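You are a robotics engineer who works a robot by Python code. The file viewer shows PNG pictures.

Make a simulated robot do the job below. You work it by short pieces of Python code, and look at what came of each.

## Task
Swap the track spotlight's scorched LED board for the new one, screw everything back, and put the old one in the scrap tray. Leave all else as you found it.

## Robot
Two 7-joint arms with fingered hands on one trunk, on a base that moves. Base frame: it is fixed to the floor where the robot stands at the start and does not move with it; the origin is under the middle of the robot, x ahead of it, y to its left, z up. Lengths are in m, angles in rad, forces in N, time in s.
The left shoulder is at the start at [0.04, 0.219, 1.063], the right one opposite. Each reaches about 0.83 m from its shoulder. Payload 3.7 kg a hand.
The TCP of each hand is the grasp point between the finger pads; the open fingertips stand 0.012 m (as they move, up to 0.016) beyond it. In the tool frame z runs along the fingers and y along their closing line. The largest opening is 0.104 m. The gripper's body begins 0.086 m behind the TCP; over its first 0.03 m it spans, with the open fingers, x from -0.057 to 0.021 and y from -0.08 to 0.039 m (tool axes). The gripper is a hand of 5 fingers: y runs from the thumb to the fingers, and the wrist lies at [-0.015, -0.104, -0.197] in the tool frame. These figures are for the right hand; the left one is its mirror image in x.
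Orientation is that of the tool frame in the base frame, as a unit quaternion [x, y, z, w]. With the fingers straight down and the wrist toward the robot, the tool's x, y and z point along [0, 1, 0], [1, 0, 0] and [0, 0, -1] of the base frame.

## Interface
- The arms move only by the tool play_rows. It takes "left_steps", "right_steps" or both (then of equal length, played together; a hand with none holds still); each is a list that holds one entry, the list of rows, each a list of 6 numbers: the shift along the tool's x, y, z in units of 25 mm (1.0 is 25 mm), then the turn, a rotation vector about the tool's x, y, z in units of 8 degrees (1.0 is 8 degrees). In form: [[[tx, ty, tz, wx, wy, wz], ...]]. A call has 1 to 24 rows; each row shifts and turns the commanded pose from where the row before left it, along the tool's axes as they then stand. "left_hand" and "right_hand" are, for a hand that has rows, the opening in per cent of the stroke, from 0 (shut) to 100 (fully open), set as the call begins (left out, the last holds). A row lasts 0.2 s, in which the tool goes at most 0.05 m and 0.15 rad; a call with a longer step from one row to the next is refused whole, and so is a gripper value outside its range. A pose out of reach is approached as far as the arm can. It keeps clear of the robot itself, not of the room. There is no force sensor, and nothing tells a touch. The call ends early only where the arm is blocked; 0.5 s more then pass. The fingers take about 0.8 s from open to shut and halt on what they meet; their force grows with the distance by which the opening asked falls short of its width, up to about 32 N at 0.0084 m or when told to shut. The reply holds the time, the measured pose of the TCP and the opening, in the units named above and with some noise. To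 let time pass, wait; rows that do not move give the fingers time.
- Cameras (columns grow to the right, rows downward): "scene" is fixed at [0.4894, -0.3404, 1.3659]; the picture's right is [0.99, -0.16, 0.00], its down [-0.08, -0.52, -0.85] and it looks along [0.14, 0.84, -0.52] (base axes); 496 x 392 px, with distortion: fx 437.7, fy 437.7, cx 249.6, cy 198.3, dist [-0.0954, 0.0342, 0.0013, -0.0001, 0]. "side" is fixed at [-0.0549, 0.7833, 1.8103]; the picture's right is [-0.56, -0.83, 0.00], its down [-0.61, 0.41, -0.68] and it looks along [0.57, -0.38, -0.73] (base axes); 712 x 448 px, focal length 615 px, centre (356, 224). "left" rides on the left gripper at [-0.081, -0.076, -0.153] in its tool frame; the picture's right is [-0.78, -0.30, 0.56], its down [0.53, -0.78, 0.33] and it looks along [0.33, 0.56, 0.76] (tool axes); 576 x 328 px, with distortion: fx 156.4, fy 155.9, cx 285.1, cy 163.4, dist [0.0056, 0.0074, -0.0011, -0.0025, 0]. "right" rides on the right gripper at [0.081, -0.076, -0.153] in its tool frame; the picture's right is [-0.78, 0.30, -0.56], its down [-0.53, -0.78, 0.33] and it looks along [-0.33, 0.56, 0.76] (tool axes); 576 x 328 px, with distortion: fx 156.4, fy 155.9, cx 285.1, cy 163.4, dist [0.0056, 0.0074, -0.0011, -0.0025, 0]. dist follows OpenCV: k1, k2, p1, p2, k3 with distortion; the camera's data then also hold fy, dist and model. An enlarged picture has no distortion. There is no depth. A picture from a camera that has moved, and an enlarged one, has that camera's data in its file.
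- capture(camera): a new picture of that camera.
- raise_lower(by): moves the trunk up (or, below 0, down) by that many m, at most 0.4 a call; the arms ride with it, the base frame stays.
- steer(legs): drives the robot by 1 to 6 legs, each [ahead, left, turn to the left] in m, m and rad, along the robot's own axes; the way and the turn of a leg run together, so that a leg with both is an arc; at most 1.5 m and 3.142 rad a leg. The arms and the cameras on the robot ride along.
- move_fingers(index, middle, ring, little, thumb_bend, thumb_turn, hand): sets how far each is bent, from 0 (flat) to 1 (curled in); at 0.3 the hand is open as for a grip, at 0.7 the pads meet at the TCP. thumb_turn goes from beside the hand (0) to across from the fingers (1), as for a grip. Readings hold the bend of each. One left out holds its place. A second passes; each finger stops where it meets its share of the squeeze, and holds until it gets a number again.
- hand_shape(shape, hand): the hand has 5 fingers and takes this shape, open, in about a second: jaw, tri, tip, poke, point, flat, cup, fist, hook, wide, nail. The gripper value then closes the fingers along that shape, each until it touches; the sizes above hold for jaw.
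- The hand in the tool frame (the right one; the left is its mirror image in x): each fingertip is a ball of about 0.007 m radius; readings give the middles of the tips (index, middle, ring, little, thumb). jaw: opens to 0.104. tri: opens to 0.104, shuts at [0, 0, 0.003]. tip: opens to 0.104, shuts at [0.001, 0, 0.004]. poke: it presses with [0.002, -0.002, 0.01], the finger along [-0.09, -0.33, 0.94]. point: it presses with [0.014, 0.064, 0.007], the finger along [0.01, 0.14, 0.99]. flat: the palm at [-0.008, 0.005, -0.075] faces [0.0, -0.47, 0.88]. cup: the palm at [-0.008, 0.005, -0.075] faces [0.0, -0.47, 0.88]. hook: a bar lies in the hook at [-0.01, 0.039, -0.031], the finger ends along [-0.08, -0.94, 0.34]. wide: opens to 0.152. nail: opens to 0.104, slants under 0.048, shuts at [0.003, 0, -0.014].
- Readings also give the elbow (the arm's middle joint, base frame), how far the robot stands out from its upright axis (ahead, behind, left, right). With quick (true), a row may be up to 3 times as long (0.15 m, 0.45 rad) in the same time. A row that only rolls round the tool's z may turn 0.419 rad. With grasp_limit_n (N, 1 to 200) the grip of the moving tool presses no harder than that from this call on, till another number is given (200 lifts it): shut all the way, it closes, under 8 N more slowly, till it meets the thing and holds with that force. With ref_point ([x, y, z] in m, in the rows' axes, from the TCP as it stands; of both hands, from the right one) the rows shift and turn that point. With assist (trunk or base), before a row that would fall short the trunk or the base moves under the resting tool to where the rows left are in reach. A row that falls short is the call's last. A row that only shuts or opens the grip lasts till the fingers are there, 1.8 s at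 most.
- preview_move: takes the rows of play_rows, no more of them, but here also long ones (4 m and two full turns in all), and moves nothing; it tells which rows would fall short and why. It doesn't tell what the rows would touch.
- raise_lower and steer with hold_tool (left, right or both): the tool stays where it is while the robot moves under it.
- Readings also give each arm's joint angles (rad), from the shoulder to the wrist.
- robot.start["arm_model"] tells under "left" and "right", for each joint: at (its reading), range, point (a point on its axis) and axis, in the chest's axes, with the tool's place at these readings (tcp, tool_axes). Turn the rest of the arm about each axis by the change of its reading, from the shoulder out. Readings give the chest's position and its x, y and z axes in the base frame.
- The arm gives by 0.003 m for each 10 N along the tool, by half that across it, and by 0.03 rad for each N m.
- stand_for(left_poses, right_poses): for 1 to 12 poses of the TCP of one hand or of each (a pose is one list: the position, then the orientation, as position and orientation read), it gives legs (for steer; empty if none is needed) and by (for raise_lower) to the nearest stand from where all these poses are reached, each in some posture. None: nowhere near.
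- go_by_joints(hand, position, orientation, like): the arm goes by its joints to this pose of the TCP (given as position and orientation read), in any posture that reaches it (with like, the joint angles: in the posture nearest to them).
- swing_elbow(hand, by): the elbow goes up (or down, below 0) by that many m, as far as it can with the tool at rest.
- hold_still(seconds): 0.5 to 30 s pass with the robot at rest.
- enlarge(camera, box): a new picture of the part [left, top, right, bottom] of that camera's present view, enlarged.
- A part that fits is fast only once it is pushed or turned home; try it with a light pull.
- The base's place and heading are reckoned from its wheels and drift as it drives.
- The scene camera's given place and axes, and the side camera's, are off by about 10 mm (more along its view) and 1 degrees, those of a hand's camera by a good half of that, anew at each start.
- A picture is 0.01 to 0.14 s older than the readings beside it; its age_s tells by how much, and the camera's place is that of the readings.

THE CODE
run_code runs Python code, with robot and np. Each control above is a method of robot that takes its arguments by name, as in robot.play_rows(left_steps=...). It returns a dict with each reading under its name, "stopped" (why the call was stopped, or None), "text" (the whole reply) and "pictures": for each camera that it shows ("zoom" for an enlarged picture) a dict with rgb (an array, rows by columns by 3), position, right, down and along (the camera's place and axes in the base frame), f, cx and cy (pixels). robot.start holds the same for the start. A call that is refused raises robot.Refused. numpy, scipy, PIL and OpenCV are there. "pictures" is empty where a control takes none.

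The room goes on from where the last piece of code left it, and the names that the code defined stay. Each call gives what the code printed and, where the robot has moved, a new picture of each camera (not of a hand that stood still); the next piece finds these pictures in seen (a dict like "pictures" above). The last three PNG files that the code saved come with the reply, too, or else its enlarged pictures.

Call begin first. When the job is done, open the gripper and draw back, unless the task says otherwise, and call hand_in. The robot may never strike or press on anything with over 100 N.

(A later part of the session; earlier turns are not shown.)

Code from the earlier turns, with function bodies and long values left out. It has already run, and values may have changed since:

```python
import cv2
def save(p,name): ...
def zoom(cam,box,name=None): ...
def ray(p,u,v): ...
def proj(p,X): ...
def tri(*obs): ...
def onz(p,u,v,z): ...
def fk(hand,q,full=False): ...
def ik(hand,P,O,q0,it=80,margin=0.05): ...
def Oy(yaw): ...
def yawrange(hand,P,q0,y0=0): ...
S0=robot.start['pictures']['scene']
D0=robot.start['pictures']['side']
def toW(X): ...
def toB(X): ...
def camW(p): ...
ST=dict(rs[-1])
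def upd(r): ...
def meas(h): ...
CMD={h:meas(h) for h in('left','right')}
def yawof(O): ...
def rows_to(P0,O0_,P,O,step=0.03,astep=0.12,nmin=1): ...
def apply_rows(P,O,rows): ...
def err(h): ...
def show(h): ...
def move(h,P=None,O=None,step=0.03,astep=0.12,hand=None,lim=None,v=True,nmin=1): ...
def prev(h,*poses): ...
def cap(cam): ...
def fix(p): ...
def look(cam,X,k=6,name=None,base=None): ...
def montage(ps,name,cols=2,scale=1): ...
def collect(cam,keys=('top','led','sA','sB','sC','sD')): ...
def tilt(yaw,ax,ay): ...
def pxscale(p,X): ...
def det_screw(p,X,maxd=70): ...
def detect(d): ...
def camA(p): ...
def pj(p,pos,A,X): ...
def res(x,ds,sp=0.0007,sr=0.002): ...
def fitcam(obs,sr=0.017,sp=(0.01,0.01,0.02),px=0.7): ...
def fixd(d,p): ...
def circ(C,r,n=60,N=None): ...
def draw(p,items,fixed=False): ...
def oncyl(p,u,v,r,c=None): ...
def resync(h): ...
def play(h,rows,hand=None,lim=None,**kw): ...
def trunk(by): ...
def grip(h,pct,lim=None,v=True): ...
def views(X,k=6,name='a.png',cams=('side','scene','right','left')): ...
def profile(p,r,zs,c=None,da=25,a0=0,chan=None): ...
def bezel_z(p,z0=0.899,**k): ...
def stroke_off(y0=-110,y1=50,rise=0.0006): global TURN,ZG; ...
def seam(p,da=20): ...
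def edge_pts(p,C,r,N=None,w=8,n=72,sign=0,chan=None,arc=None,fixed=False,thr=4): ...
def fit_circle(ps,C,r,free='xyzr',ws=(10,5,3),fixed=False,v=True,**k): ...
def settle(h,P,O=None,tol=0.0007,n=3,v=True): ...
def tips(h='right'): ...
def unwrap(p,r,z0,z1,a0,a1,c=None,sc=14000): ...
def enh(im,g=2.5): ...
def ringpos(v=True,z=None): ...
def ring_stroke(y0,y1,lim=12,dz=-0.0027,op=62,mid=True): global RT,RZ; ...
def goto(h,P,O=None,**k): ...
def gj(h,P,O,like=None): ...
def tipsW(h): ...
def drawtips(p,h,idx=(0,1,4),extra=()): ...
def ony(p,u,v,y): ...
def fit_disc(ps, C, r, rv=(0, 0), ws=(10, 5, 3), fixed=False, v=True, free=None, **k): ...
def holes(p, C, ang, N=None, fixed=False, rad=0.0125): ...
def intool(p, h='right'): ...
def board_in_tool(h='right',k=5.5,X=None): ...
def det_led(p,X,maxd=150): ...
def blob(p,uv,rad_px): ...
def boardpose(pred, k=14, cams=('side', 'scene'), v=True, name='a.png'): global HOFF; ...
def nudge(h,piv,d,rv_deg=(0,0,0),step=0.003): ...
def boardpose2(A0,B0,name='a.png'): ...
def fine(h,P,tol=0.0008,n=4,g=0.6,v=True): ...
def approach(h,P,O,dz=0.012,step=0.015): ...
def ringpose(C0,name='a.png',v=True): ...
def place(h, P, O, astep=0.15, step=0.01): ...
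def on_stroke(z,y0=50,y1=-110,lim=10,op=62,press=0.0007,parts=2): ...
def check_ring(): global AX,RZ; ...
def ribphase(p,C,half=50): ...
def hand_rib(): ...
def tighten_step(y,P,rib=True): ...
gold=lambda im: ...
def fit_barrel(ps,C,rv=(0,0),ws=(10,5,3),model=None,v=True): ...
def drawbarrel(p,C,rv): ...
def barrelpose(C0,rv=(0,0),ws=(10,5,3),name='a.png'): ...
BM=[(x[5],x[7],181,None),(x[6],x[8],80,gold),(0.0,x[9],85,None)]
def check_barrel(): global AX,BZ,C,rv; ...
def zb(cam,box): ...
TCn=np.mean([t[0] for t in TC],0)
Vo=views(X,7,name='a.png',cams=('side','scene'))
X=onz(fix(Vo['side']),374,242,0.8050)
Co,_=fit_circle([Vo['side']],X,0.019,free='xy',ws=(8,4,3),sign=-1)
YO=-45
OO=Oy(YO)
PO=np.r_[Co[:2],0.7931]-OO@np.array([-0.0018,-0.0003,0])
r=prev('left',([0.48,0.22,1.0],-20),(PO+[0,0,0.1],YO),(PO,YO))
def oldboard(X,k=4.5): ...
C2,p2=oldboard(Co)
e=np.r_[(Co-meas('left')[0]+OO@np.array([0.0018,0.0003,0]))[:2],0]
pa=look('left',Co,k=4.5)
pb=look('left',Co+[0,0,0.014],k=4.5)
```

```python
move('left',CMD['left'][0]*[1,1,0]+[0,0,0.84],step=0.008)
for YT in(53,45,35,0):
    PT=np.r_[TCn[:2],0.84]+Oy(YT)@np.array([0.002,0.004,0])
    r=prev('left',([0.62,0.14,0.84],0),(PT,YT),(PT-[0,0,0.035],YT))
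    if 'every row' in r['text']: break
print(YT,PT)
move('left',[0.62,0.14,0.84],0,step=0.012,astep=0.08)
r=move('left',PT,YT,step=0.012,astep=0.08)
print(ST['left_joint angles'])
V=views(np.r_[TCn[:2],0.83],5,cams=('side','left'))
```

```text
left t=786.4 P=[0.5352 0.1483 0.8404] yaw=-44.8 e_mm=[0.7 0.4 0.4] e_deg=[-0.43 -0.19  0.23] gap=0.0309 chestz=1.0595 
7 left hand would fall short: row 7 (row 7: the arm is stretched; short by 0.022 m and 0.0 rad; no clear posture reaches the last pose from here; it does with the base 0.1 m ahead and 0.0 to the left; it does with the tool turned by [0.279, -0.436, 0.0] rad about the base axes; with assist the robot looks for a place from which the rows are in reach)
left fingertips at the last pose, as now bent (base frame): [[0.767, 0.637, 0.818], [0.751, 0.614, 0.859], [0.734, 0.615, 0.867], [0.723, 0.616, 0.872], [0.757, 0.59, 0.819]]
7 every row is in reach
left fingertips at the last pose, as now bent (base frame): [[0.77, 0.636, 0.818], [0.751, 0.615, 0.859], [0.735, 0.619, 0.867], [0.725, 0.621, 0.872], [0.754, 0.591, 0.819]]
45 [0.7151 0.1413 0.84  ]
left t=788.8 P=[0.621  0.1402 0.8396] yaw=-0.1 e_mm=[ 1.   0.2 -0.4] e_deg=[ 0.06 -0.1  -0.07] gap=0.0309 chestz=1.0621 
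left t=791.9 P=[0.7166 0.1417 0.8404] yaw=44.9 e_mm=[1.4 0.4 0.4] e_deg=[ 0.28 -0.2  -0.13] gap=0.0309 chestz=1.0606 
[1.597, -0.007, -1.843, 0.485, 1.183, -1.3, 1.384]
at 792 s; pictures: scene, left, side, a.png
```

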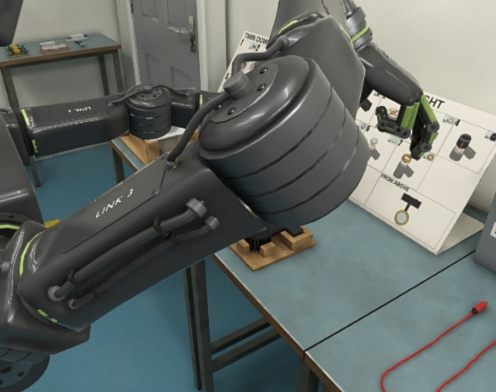

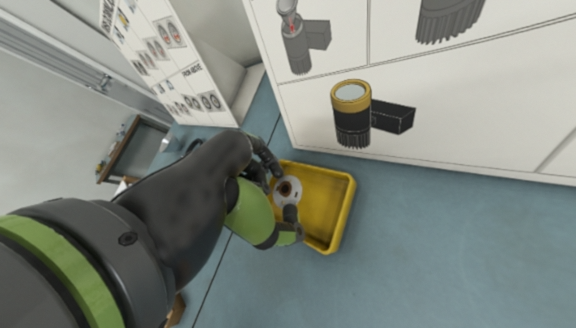

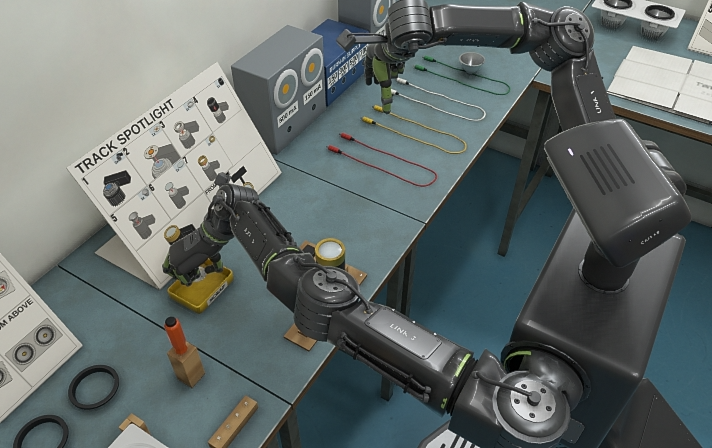

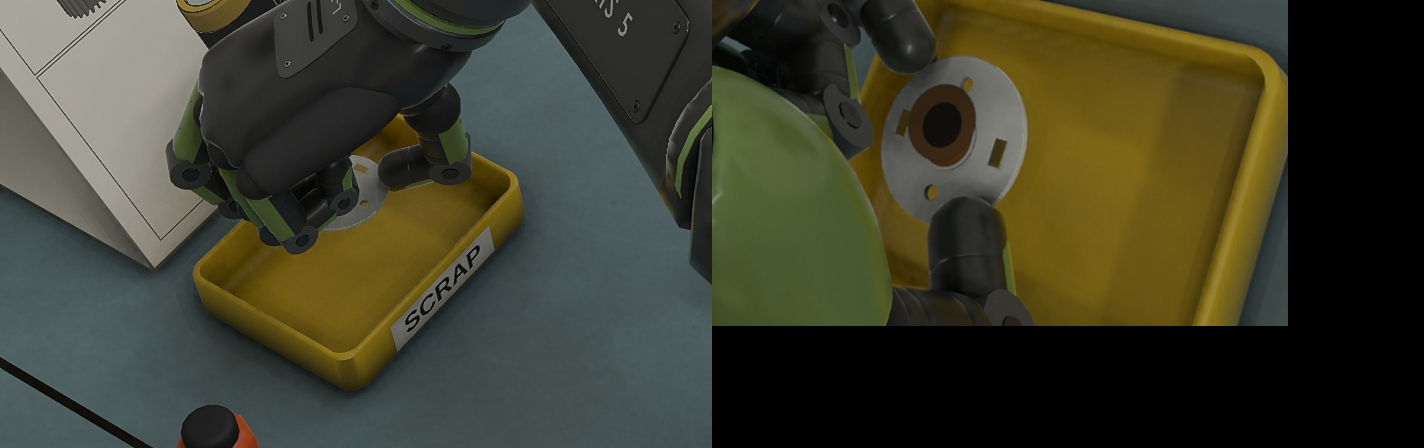

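```python
move('left',np.r_[CMD['left'][0][:2],0.828],step=0.004)
move('left',np.r_[CMD['left'][0][:2],0.821],step=0.002)
pa=look('side',np.r_[TCn[:2],0.82],k=6)
grip('left',43); upd(robot.hold_still(seconds=0.7))
pb=look('left',np.r_[TCn[:2],0.81],k=3)
move('left',CMD['left'][0]+[-0.01,-0.005,0.05],step=0.008)
move('left',[0.60,0.13,0.98],10,step=0.015,astep=0.08)
montage([pa,pb],'a.png')
```

```text
left t=792.7 P=[0.7158 0.143  0.8278] yaw=44.9 e_mm=[ 0.7  1.7 -0.2] e_deg=[ 0.25 -0.04 -0.15] gap=0.031 chestz=1.0606 
left t=794.1 P=[0.7176 0.1407 0.821 ] yaw=44.9 e_mm=[ 2.4 -0.6 -0. ] e_deg=[ 0.25 -0.04 -0.15] gap=0.0309 chestz=1.0606 
left t=795.4 P=[0.7178 0.1412 0.821 ] yaw=44.9 e_mm=[ 2.6 -0.1 -0. ] e_deg=[ 0.25 -0.04 -0.15] gap=0.044 chestz=1.0606 
   tips [[-0.0012, 0.0301, -0.0137], [0.0089, -0.0043, -0.0468], [-0.0012, -0.0314, -0.0139]] [0.61, 0.93, 0.96, 0.97, 0.4, 1.0]
left t=797.8 P=[0.7064 0.1362 0.8714] yaw=44.8 e_mm=[ 1.3 -0.1  0.4] e_deg=[ 0.35 -0.1  -0.15] gap=0.044 chestz=1.0593 
left t=800.6 P=[0.6004 0.1297 0.9792] yaw=10.1 e_mm=[ 0.4 -0.3 -0.8] e_deg=[0.   0.   0.15] gap=0.044 chestz=1.0594
at 801 s; pictures: scene, left, side, a.png
```

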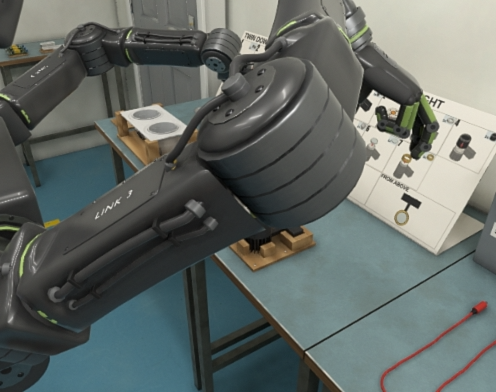

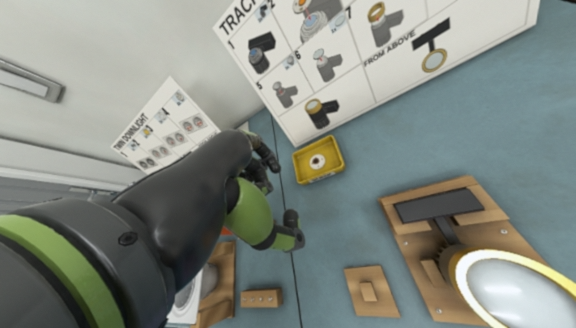

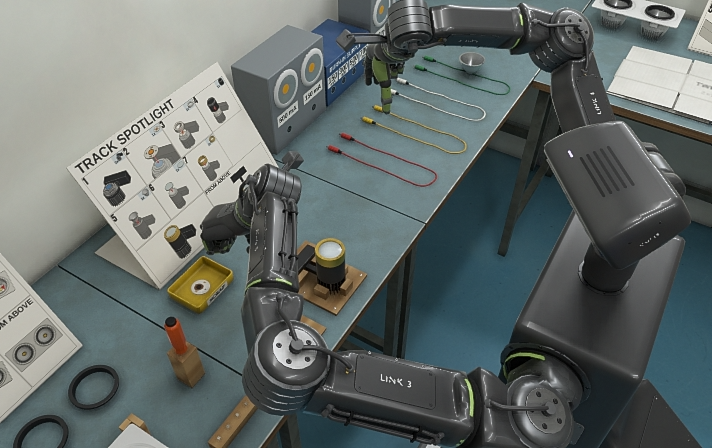

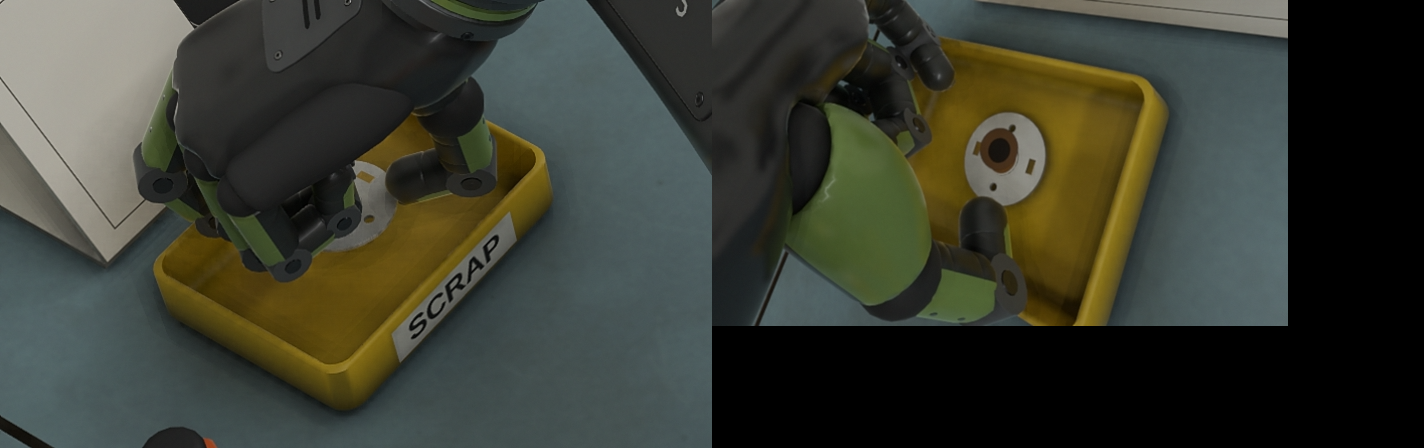

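```python
move('left',[0.52,0.16,1.04],0,step=0.02)
move('left',[0.40,0.33,1.06],0,step=0.02)
upd(robot.hand_shape(shape='jaw',hand='left')); upd(robot.hand_shape(shape='jaw',hand='right'))
grip('left',100,lim=200,v=False); grip('right',100,lim=200,v=False)
move('right',[0.45,-0.12,1.08],0,step=0.02)
r=upd(robot.steer(legs=[[-0.22,0,0]])); print(r['stopped'],r['robot x, y, heading'],r['left_finger_gap'],r['right_finger_gap'])
upd(robot.hold_still(seconds=2))
D1=cap('side'); S1=cap('scene')
def dif(a,b): return np.dstack([np.clip(np.abs(np.asarray(a['rgb']).astype(float)-np.asarray(b['rgb']).astype(float)).mean(2)*4,0,255)]*3)
montage([dif(D1,D0),dif(S1,S0)],'b.png')
d4=zb('side',[265,225,380,310]); d5=zb('side',[150,240,255,325]); s3=zb('scene',[190,160,330,280])
montage([d4,d5,s3],'a.png')
s4=zb('scene',[215,180,320,275]); fit_barrel([d4,s4],np.array([0.4898,-0.006,0.8556]),ws=(6,3,2),model=BM[:2])
```

```text
left t=802.8 P=[0.5211 0.1589 1.0396] yaw=0.1 e_mm=[ 1.1 -1.1 -0.4] e_deg=[0.04 0.16 0.09] gap=0.044 chestz=1.0622 
left t=805.6 P=[0.4009 0.3316 1.0575] yaw=0.1 e_mm=[ 0.9  1.6 -2.5] e_deg=[-0.1  -0.06  0.09] gap=0.044 chestz=1.0593 
right t=811.1 P=[ 0.4529 -0.1241  1.0819] yaw=-0.2 e_mm=[ 2.9 -4.1  1.9] e_deg=[-0.16  0.04 -0.17] gap=0.0981 chestz=1.0617 
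None [-0.0146, 0.0969, 0.434] 0.098 0.0981
barrel [ 0.4901 -0.006   0.8557] off [0.55 0.25] tilt [ 0.17 -0.27] n [120, 54, 92, 54] med 0.12
at 820 s; pictures: scene, right, left, side, b.png, a.png
```

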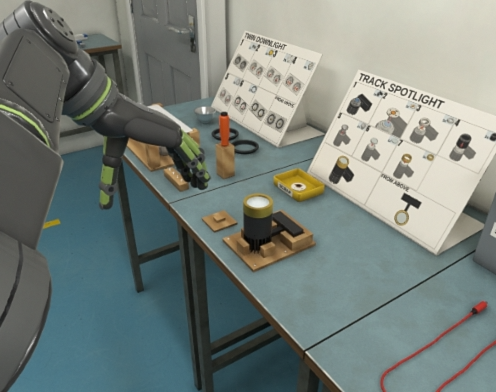

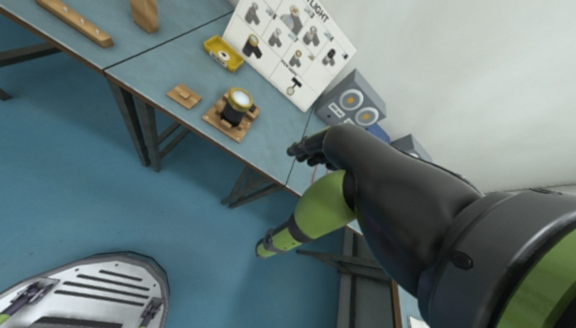

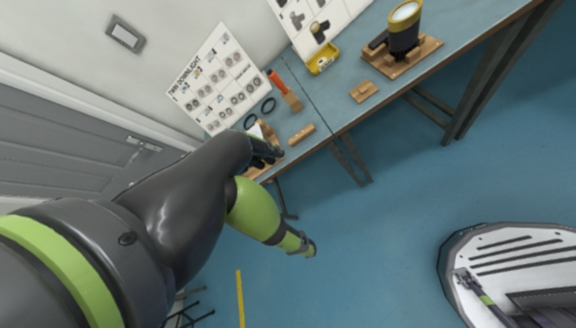

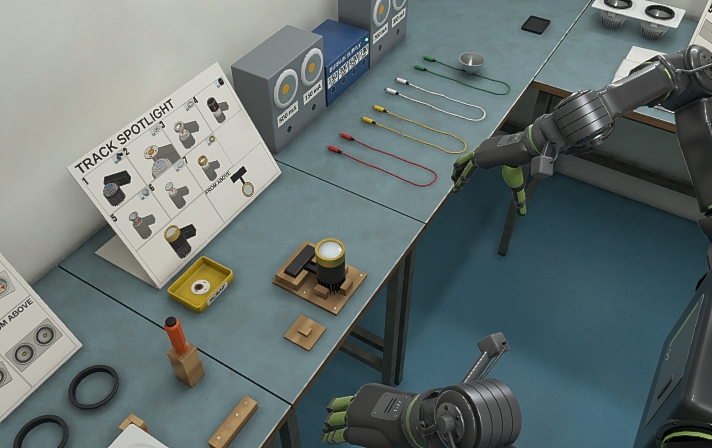

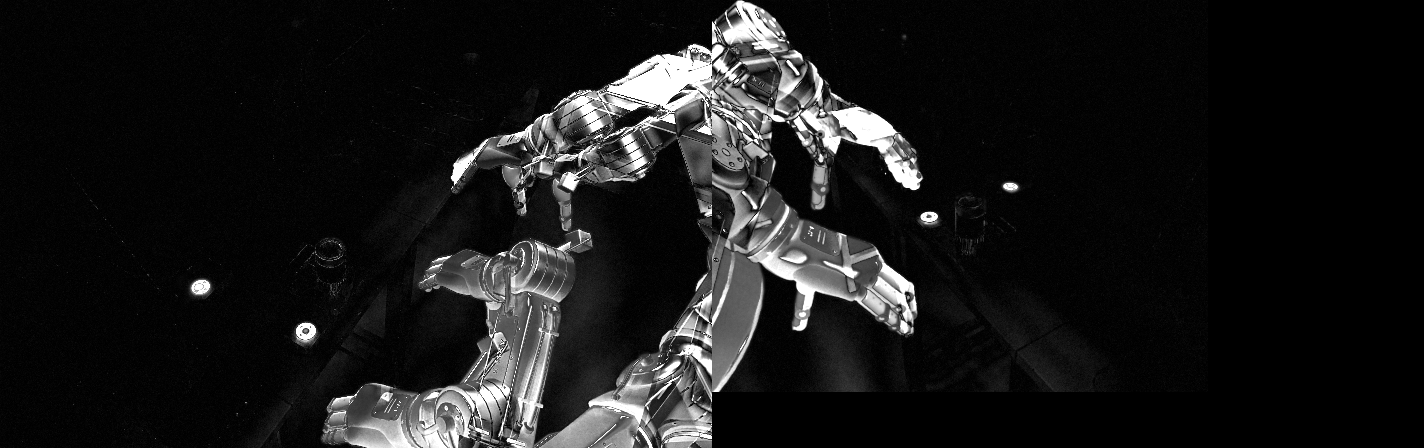

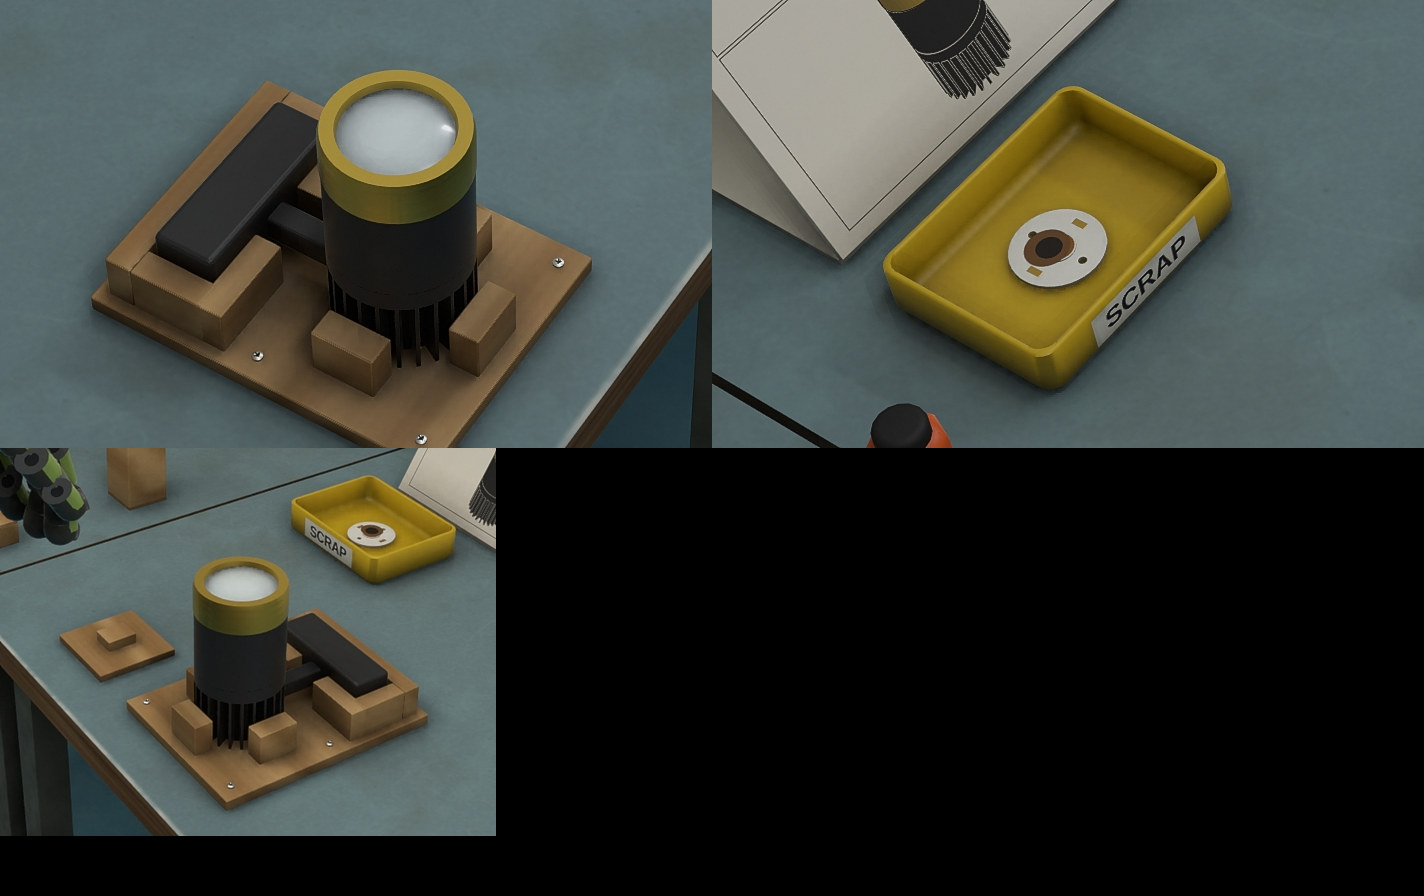

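Request:
hand_in()

```text
Handed in.
```

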